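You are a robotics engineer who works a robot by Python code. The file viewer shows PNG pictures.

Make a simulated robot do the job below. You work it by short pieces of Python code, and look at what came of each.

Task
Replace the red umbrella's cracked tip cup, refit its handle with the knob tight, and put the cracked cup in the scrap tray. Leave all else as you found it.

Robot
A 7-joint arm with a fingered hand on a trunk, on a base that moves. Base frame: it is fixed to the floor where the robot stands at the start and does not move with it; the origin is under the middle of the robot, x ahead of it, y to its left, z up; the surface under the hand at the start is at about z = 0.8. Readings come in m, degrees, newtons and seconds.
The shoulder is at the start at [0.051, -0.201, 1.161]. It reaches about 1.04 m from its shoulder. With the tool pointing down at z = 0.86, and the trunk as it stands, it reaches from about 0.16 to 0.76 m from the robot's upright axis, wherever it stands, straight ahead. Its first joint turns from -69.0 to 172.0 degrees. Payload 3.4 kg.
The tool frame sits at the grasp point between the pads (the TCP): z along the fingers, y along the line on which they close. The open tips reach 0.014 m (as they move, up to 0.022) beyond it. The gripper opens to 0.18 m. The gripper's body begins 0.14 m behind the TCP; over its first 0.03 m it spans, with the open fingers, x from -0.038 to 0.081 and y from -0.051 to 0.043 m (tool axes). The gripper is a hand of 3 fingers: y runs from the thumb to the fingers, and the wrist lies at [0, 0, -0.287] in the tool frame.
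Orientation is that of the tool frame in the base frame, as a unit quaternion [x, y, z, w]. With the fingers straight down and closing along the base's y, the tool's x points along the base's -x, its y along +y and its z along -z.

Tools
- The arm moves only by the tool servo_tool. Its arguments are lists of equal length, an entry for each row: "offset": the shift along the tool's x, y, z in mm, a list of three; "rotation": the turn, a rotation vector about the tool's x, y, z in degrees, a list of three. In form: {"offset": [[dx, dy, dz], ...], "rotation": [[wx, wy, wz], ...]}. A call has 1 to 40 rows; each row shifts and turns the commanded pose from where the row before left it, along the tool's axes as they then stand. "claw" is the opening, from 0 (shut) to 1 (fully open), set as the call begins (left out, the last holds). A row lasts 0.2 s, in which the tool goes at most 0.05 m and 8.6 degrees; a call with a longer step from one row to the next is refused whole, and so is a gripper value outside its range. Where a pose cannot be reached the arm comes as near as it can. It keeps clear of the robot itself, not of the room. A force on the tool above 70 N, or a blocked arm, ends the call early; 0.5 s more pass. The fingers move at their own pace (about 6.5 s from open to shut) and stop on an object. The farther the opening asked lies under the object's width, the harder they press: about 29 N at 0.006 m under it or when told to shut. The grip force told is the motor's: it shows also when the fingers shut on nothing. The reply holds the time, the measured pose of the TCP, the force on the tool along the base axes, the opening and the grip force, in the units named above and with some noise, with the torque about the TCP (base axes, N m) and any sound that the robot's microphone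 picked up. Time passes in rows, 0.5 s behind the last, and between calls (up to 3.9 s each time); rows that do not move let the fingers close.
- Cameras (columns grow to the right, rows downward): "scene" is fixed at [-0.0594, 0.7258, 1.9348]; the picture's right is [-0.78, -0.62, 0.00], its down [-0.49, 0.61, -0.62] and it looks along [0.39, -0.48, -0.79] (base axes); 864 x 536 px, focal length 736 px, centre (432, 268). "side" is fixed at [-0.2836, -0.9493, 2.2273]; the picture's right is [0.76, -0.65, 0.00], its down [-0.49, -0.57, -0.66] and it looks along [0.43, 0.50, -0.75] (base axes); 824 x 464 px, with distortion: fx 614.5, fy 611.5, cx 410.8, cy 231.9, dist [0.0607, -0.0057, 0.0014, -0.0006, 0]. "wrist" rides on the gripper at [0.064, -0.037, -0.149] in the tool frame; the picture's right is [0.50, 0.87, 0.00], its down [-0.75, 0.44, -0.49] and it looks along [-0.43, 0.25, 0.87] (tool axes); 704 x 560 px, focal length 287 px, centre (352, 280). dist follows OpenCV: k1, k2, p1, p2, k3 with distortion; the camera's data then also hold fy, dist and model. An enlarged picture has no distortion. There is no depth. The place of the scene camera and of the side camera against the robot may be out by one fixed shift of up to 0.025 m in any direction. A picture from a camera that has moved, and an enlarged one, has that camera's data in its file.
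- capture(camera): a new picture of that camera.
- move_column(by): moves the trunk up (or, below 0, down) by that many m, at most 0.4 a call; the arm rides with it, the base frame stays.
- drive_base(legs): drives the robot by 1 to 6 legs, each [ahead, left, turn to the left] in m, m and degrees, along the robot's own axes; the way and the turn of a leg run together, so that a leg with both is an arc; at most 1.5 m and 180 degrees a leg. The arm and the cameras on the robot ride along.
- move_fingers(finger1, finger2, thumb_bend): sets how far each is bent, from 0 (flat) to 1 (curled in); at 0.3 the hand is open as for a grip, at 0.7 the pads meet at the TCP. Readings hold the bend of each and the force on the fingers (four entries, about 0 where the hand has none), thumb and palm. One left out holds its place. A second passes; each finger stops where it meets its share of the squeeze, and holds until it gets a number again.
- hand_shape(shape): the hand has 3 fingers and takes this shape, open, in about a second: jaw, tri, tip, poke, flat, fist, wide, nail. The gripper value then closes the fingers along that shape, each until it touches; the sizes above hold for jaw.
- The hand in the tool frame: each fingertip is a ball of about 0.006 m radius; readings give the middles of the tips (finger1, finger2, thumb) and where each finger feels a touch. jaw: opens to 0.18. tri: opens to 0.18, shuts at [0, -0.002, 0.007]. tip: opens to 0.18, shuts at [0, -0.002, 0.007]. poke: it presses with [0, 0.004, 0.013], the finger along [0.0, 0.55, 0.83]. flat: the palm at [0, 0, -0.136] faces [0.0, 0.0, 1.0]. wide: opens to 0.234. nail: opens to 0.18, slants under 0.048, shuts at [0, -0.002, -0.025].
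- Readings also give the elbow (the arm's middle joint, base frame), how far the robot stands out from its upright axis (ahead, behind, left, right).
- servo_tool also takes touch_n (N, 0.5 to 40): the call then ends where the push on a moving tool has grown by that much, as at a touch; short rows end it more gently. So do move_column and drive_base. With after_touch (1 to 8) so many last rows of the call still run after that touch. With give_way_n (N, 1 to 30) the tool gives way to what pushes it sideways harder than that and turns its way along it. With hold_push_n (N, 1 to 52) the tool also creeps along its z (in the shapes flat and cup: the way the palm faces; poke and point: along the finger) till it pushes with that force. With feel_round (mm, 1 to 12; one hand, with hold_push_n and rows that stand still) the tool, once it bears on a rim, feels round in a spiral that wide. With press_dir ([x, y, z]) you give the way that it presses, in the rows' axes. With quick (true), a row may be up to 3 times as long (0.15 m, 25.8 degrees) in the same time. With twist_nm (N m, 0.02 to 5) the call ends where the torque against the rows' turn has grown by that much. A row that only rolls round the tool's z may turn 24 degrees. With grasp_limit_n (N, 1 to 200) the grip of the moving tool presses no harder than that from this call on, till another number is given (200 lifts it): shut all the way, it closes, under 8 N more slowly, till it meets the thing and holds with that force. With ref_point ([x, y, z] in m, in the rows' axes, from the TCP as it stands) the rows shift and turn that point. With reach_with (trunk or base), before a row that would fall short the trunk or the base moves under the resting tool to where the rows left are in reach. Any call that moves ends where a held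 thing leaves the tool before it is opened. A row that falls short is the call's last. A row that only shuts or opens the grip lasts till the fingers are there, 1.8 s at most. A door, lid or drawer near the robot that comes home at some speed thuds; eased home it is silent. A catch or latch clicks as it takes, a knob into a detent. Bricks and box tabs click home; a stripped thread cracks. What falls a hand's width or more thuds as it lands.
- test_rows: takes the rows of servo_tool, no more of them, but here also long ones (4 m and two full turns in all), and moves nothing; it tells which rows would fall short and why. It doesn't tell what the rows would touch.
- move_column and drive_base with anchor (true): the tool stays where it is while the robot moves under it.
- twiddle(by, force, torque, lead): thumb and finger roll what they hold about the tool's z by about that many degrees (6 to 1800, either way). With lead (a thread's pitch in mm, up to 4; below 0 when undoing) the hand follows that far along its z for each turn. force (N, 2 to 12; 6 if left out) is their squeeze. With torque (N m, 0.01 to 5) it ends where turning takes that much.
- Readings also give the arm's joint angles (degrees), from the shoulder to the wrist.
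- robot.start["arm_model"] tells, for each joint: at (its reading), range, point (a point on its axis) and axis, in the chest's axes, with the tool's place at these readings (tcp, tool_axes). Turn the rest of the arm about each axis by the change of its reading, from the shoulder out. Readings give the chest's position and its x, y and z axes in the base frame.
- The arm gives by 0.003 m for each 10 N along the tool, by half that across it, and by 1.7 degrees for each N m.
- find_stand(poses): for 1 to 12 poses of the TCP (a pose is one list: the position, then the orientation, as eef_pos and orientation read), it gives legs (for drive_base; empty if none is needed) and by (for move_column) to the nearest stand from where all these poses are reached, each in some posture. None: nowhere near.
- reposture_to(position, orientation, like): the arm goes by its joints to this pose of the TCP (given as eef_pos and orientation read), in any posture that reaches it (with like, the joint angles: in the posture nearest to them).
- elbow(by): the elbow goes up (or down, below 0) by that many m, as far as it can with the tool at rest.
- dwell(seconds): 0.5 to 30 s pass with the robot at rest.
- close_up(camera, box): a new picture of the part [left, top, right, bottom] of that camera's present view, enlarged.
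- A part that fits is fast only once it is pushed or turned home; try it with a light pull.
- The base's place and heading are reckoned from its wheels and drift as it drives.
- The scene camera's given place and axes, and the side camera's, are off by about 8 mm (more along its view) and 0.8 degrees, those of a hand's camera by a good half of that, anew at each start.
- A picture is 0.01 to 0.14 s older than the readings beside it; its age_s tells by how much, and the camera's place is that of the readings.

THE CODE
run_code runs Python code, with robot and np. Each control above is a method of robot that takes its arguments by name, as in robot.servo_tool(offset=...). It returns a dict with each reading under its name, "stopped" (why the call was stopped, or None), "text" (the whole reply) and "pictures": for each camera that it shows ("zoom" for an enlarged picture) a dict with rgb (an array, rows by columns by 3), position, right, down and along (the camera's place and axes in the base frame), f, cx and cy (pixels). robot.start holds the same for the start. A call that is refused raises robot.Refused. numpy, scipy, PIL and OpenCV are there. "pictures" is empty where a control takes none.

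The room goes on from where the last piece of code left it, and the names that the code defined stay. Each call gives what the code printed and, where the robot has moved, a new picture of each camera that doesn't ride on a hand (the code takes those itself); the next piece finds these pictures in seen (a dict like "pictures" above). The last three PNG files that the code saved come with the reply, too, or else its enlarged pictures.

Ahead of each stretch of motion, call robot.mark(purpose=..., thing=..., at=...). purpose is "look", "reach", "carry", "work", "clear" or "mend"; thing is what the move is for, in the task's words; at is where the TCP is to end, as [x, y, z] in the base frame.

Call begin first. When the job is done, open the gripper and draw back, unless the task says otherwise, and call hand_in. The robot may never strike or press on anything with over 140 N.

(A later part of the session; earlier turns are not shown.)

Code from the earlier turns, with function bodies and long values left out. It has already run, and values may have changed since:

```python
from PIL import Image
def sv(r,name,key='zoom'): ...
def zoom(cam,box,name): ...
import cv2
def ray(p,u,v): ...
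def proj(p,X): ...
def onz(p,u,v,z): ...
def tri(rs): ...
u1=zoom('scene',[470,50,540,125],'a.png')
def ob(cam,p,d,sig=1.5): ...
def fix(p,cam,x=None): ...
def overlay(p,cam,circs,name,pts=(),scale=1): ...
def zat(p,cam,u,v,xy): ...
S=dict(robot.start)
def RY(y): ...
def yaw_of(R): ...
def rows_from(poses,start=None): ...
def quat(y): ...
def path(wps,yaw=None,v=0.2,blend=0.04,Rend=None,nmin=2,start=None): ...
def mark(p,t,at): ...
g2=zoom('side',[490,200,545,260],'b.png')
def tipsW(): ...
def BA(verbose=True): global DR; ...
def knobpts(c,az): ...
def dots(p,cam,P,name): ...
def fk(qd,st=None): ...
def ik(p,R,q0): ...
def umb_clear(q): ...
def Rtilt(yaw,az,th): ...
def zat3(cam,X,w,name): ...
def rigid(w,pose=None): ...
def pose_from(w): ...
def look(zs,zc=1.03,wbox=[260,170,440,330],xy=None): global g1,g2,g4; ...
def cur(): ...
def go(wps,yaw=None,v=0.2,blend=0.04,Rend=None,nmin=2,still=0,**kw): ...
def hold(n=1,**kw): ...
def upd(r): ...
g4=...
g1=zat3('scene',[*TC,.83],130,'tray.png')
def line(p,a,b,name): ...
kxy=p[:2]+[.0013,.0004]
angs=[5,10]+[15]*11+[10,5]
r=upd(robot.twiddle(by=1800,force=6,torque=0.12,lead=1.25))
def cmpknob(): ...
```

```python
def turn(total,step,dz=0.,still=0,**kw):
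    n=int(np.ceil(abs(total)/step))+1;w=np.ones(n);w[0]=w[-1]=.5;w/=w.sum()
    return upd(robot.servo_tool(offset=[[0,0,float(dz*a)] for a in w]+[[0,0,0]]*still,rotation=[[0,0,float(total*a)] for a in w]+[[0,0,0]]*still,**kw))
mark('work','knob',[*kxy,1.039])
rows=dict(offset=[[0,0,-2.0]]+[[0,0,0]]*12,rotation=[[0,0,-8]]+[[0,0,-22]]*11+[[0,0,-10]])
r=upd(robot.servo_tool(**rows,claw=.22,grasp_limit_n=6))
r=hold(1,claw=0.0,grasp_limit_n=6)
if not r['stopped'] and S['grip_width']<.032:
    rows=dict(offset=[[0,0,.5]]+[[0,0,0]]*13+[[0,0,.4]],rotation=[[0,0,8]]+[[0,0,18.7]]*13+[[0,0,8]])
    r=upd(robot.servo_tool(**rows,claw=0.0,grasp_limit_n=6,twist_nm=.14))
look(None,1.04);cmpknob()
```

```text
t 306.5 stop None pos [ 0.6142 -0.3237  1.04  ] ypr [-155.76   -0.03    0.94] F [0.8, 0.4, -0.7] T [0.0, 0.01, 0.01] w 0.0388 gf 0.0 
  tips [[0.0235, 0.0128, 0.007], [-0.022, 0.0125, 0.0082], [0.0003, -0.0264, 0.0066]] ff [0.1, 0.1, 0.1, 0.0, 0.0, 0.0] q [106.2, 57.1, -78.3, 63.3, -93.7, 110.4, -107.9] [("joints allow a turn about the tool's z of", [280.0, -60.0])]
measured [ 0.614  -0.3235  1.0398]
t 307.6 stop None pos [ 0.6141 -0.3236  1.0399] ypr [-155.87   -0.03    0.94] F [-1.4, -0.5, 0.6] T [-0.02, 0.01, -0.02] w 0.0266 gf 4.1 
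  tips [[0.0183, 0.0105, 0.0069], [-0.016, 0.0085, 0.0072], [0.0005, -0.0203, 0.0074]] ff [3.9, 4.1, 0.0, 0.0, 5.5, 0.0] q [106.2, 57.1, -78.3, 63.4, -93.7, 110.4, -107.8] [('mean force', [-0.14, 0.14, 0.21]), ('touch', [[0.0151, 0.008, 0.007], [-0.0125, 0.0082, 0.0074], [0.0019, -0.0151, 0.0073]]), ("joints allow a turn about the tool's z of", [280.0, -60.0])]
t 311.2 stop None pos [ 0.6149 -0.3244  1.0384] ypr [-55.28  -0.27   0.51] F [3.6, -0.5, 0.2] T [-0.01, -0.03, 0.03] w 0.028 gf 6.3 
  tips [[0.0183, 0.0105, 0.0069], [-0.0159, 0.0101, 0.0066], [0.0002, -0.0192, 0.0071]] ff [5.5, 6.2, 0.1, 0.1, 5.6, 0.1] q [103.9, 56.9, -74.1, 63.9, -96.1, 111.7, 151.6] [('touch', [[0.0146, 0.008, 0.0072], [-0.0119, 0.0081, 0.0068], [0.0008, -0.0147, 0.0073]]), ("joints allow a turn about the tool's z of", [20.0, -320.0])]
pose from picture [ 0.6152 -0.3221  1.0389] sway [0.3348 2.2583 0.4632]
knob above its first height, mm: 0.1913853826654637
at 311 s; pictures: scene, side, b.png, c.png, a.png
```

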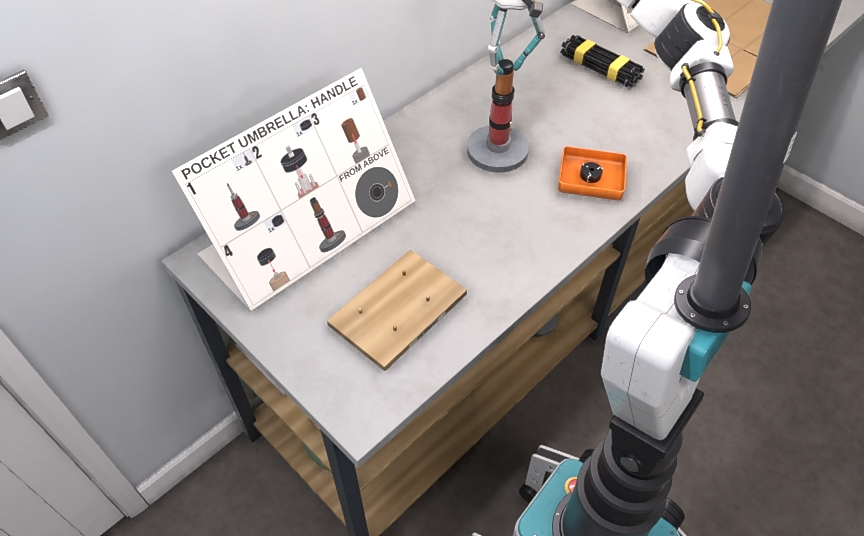

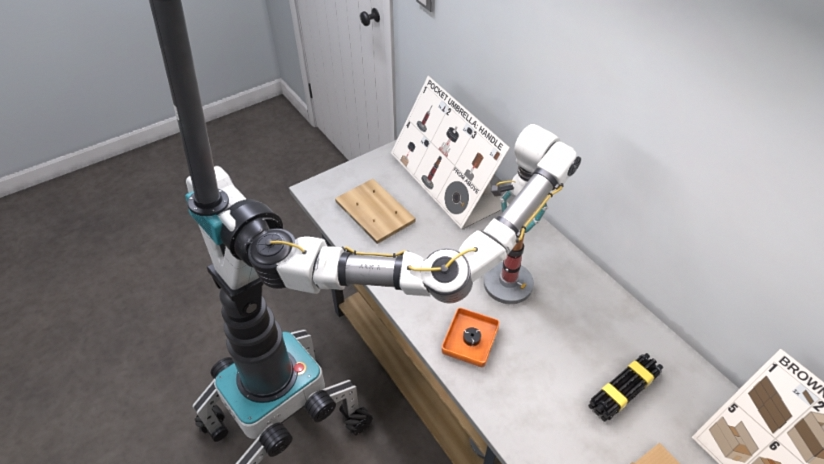

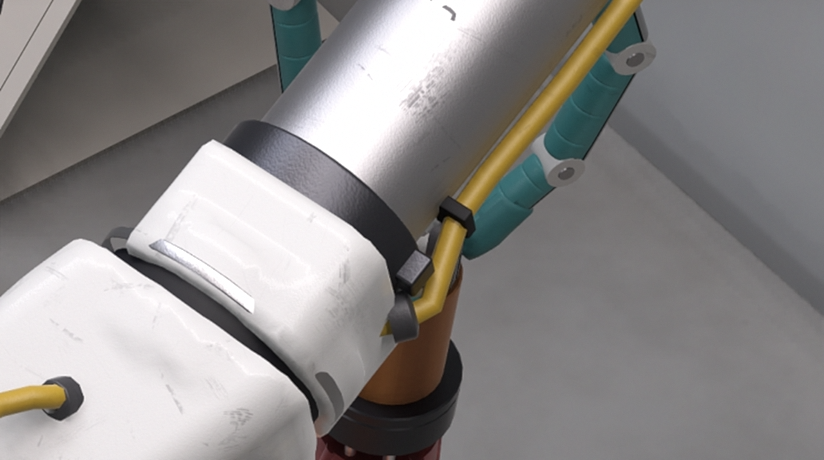

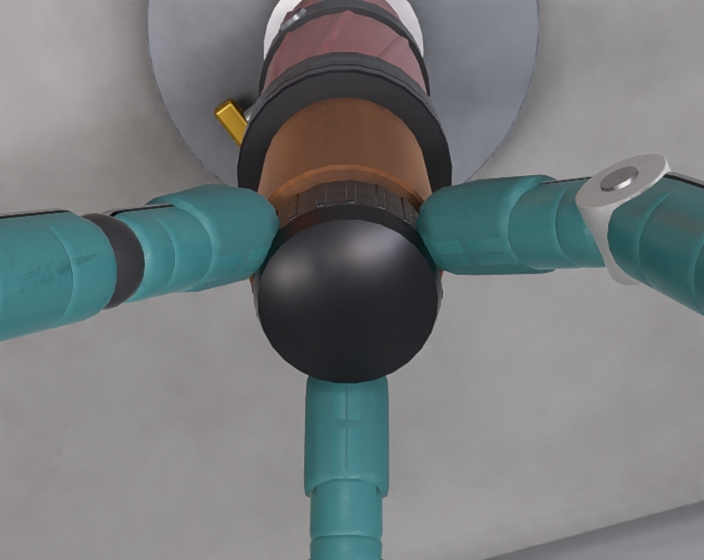

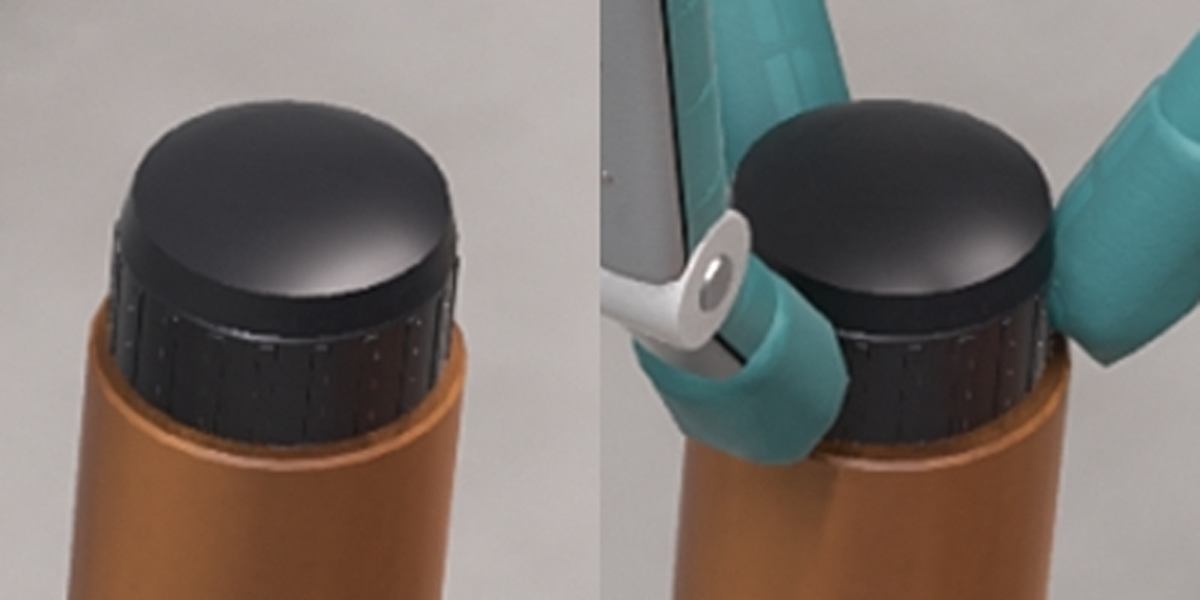

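```python
mark('work','knob',[*kxy,1.039])
r=hold(1,claw=.22)
Rm=cur()[1];sh=(Rm.T@np.array([.7,.5,0])).tolist()
r=upd(robot.servo_tool(offset=[sh]+[[0,0,0]]*7,rotation=[[0,0,-8]]+[[0,0,-20]]*6+[[0,0,-10]],claw=.22))
r=hold(3,claw=0.0,grasp_limit_n=16)
b4=zoom('wrist',[260,170,440,330],'c.png')
if not r['stopped'] and .02<S['grip_width']<.032:
    r=turn(138,6,claw=0.0,grasp_limit_n=16,twist_nm=.45)
look(None,1.04);cmpknob();zoom('side',[470,215,560,310],'b.png')
Image.fromarray(np.hstack([b4['rgb'][:,120:580],g4['rgb'][:,120:580]])).save('c.png')
```

```text
measured [ 0.6136 -0.3239  1.0398]
t 312.6 stop None pos [ 0.6142 -0.3242  1.0391] ypr [-55.02  -0.22   0.66] F [1.0, 1.2, 0.3] T [0.02, -0.01, -0.03] w 0.0392 gf 0.0 
  tips [[0.0223, 0.0131, 0.0073], [-0.0231, 0.0137, 0.0077], [0.0003, -0.0261, 0.0074]] ff [0.1, 0.0, 0.0, 0.1, 0.0, 0.0] q [103.9, 56.9, -74.1, 63.7, -96.0, 111.8, 151.3] [('mean force', [1.03, -0.45, -0.11]), ("joints allow a turn about the tool's z of", [20.0, -320.0])]
t 314.7 stop None pos [ 0.615  -0.3214  1.0404] ypr [82.87  0.2   0.74] F [-0.7, -0.2, 0.7] T [0.0, -0.01, -0.02] w 0.0395 gf 0.0 
  tips [[0.0233, 0.0136, 0.0074], [-0.0231, 0.0137, 0.0077], [0.0003, -0.0261, 0.0074]] ff [0.0, 0.0, 0.0, 0.1, 0.0, 0.0] q [105.0, 56.7, -76.0, 63.3, -95.0, 111.3, 13.5] [("joints allow a turn about the tool's z of", [160.0, -180.0])]
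measured [ 0.6156 -0.3207  1.0401]
t 316.3 stop None pos [ 0.6153 -0.3211  1.0402] ypr [82.87  0.04  0.73] F [0.6, 1.3, -0.1] T [-0.02, -0.03, 0.05] w 0.0288 gf 16.5 
  tips [[0.0163, 0.0104, 0.0071], [-0.0163, 0.0089, 0.0066], [-0.0004, -0.0181, 0.0058]] ff [15.0, 13.9, 0.0, 0.1, 15.2, 0.0] q [105.0, 56.7, -76.0, 63.4, -95.0, 111.3, 13.6] [('mean force', [0.33, 0.44, 0.07]), ('touch', [[0.0128, 0.0082, 0.0071], [-0.0129, 0.0075, 0.0061], [0.0009, -0.0156, 0.0059]]), ("joints allow a turn about the tool's z of", [160.0, -180.0])]
t 322.6 stop None pos [ 0.6164 -0.3214  1.039 ] ypr [-54.    -0.31   0.87] F [-0.5, 0.1, -0.3] T [-0.03, -0.02, 0.51] w 0.0288 gf 16.6 
  tips [[0.0169, 0.0072, 0.0053], [-0.0146, 0.0103, 0.0067], [-0.0003, -0.02, 0.0052]] ff [15.1, 19.4, 0.1, 0.0, 15.1, 0.1] q [104.7, 56.9, -75.9, 63.6, -95.0, 110.8, 150.4] [('touch', [[0.0134, 0.0062, 0.0059], [-0.0128, 0.0083, 0.0075], [0.0003, -0.0159, 0.0064]]), ("joints allow a turn about the tool's z of", [20.0, -320.0])]
pose from picture [ 0.6163 -0.32    1.0398] sway [-0.0706  1.3607  0.8211]
knob above its first height, mm: -0.20921326293077414
at 323 s; pictures: scene, side, a.png, b.png, c.png
```

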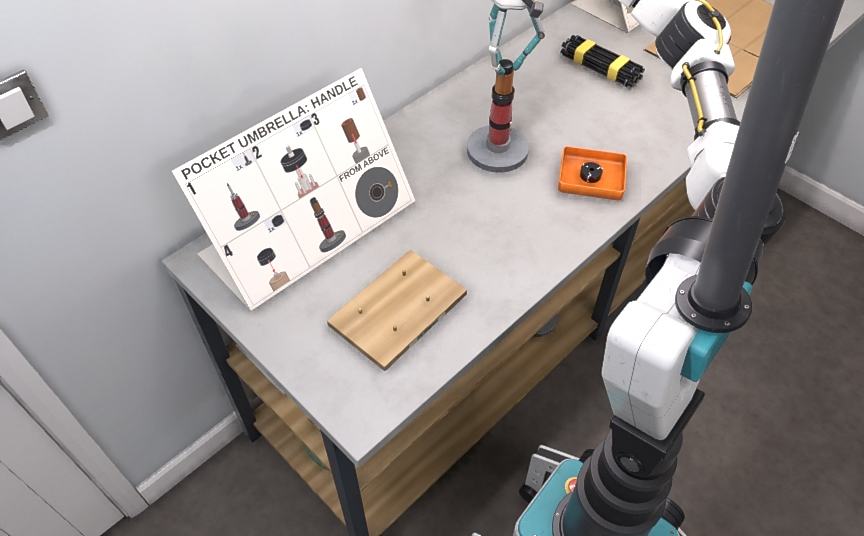

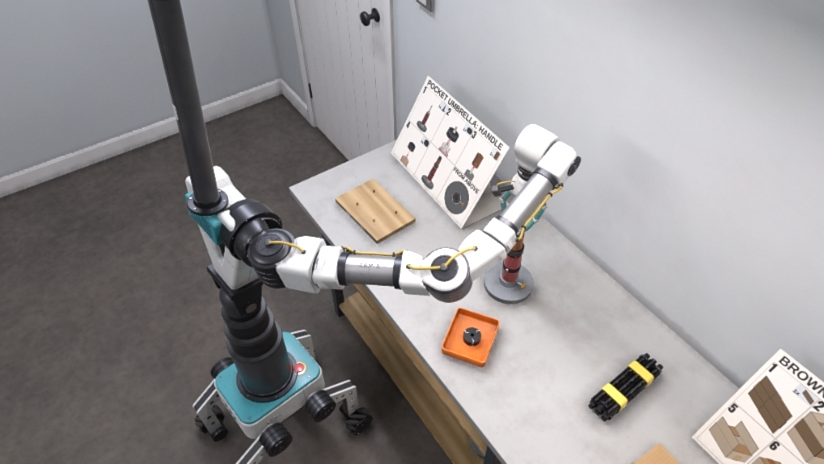

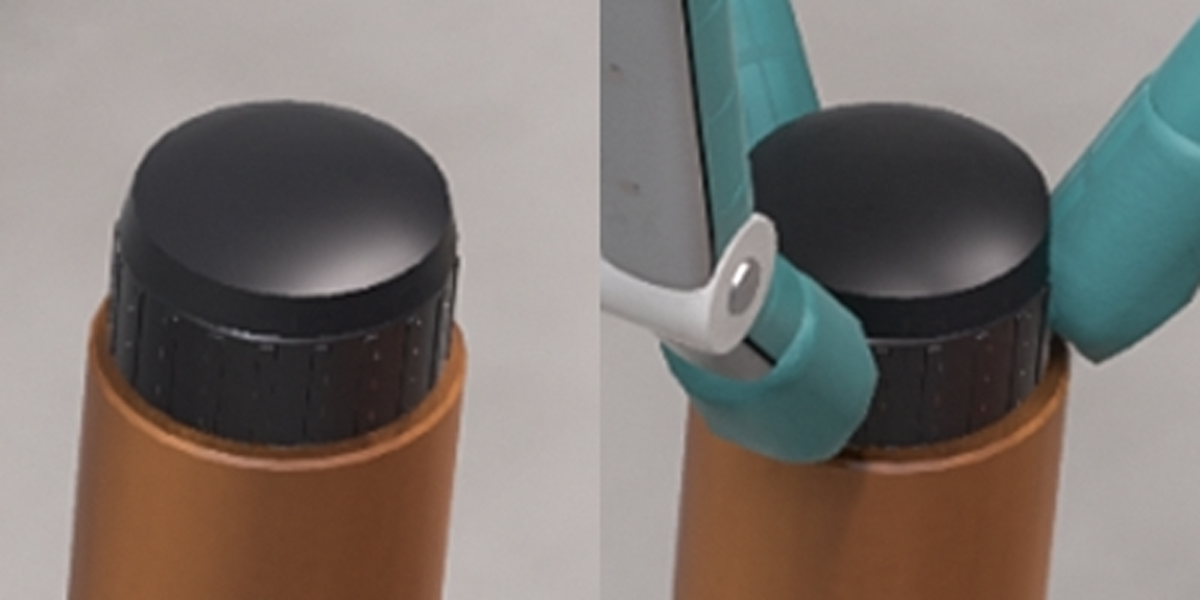

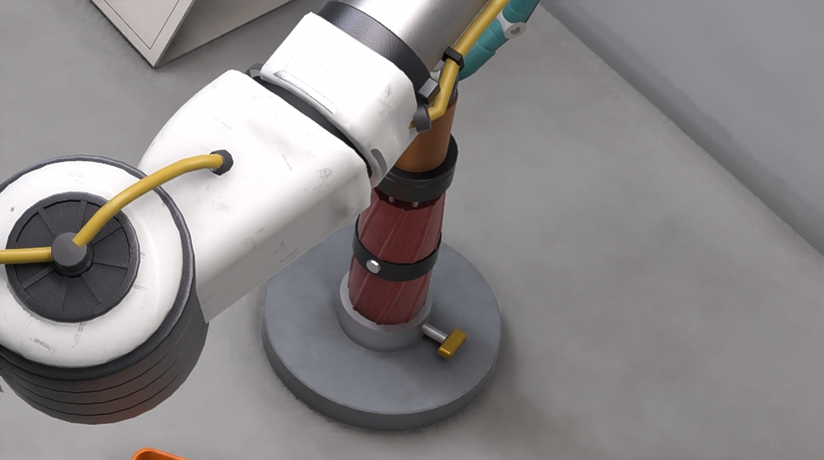

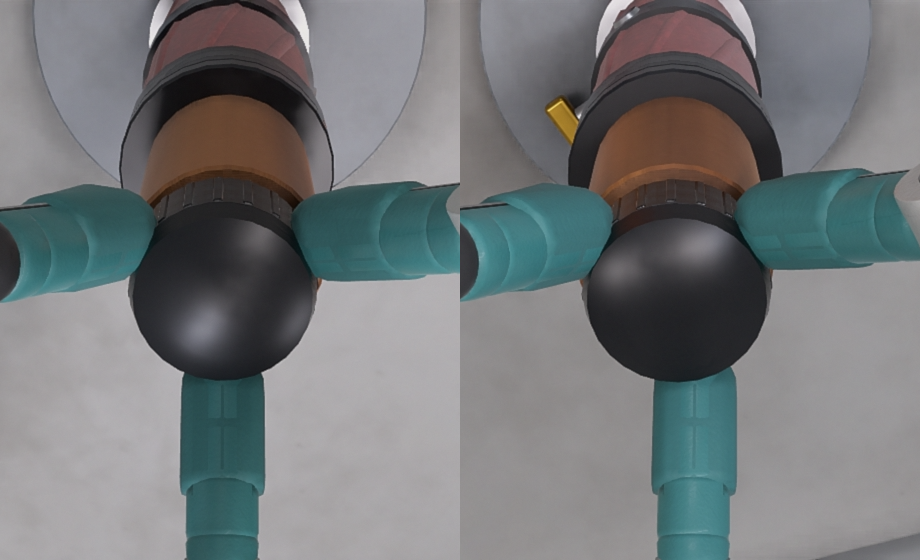

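```python
p=cur()[0];end=[.53,-.25,1.12]
mark('clear','knob',end)
r=hold(1,claw=.3)
r=go([[p[0],p[1],1.105],end],-15,v=.14,blend=.04,claw=.5)
cmpknob();zat3('scene',[.52,-.35,.92],260,'b.png');zoom('side',[420,210,580,380],'c.png');
```

```text
measured [ 0.6152 -0.322   1.0395]
t 324.0 stop None pos [ 0.6158 -0.3217  1.0393] ypr [-55.03  -0.12   0.97] F [-0.2, 0.0, -0.4] T [0.05, 0.02, 0.0] w 0.0546 gf 0.1 
  tips [[0.0288, 0.0159, 0.0074], [-0.0288, 0.0171, 0.0064], [-0.0002, -0.0331, 0.0076]] ff [0.1, 0.0, 0.0, 0.0, 0.0, 0.1] q [104.7, 56.8, -75.8, 63.4, -95.0, 110.9, 151.4] [('mean force', [-0.02, 0.2, -0.43]), ("joints allow a turn about the tool's z of", [20.0, -320.0])]
measured [ 0.5299 -0.2513  1.1206]
t 326.4 stop None pos [ 0.53   -0.2504  1.1202] ypr [-14.82   0.03  -0.23] F [-0.6, -0.6, 0.5] T [0.03, 0.04, 0.02] w 0.0884 gf 0.0 
  tips [[0.044, 0.0244, 0.0065], [-0.0434, 0.0249, 0.0063], [-0.0001, -0.0508, 0.0073]] ff [0.1, 0.0, 0.0, 0.0, 0.1, 0.0] q [129.9, 60.3, -100.6, 82.1, -76.4, 111.1, 127.4] [("joints allow a turn about the tool's z of", [40.0, -300.0])]
knob above its first height, mm: -0.06156621469806847
at 326 s; pictures: scene, side, a.png, b.png, c.png
```

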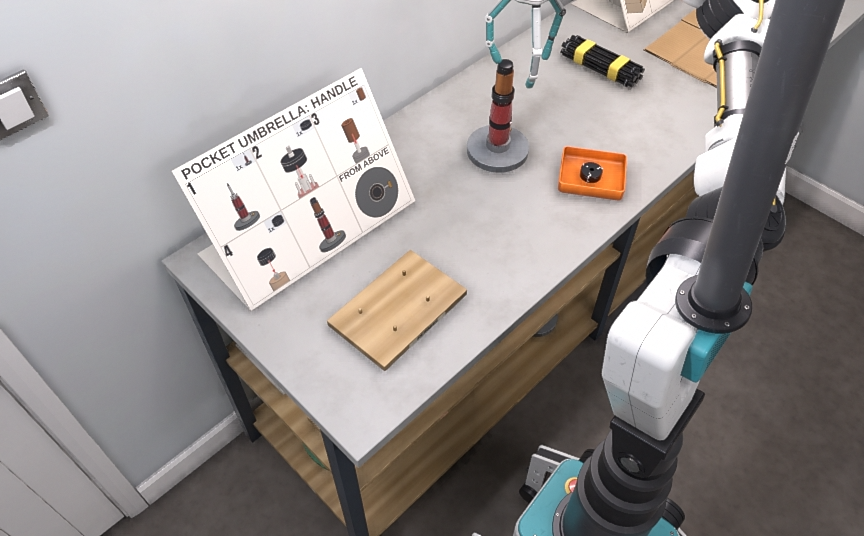

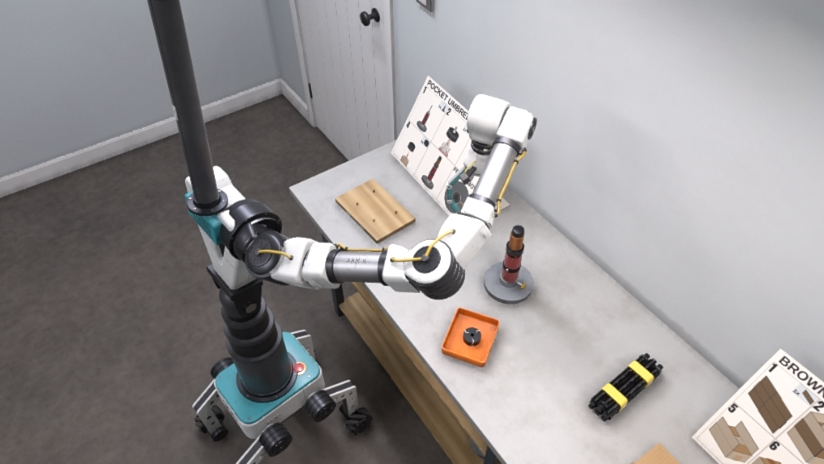

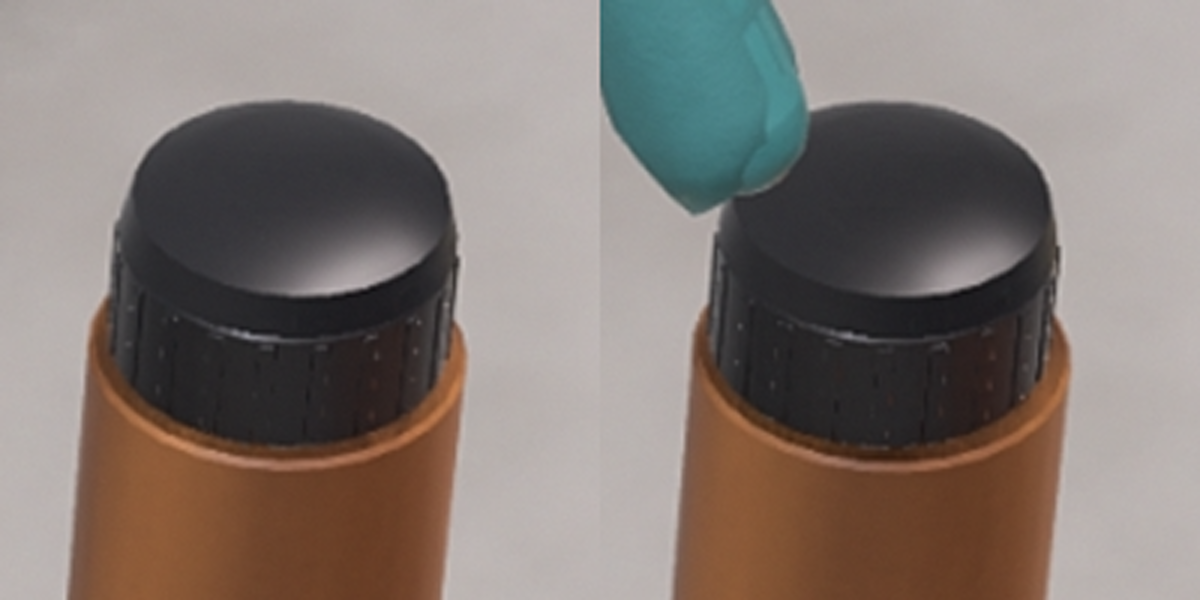

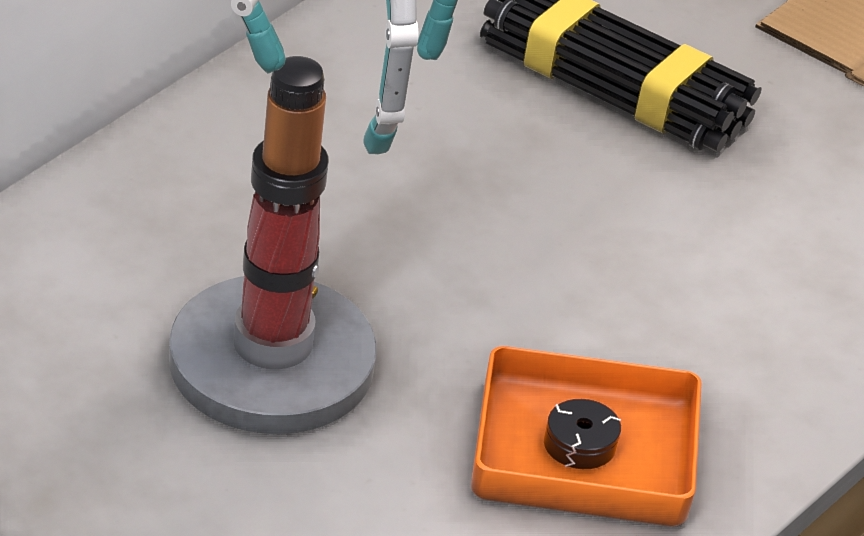

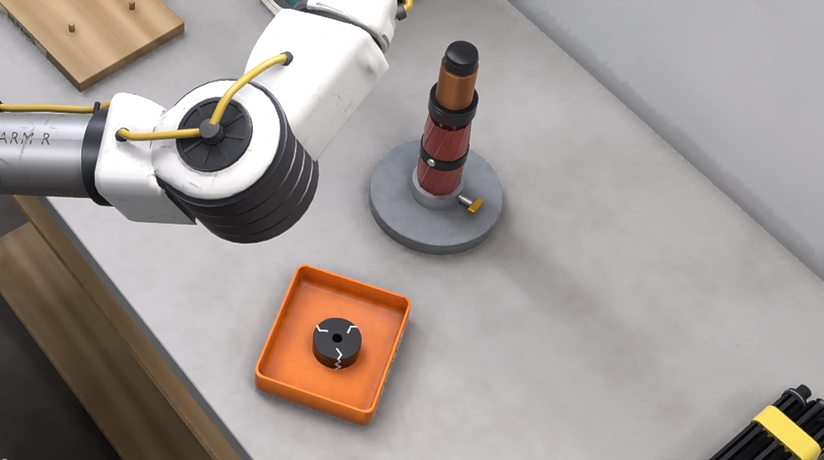

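Request:
hand_in()

```text
Handed in.
```

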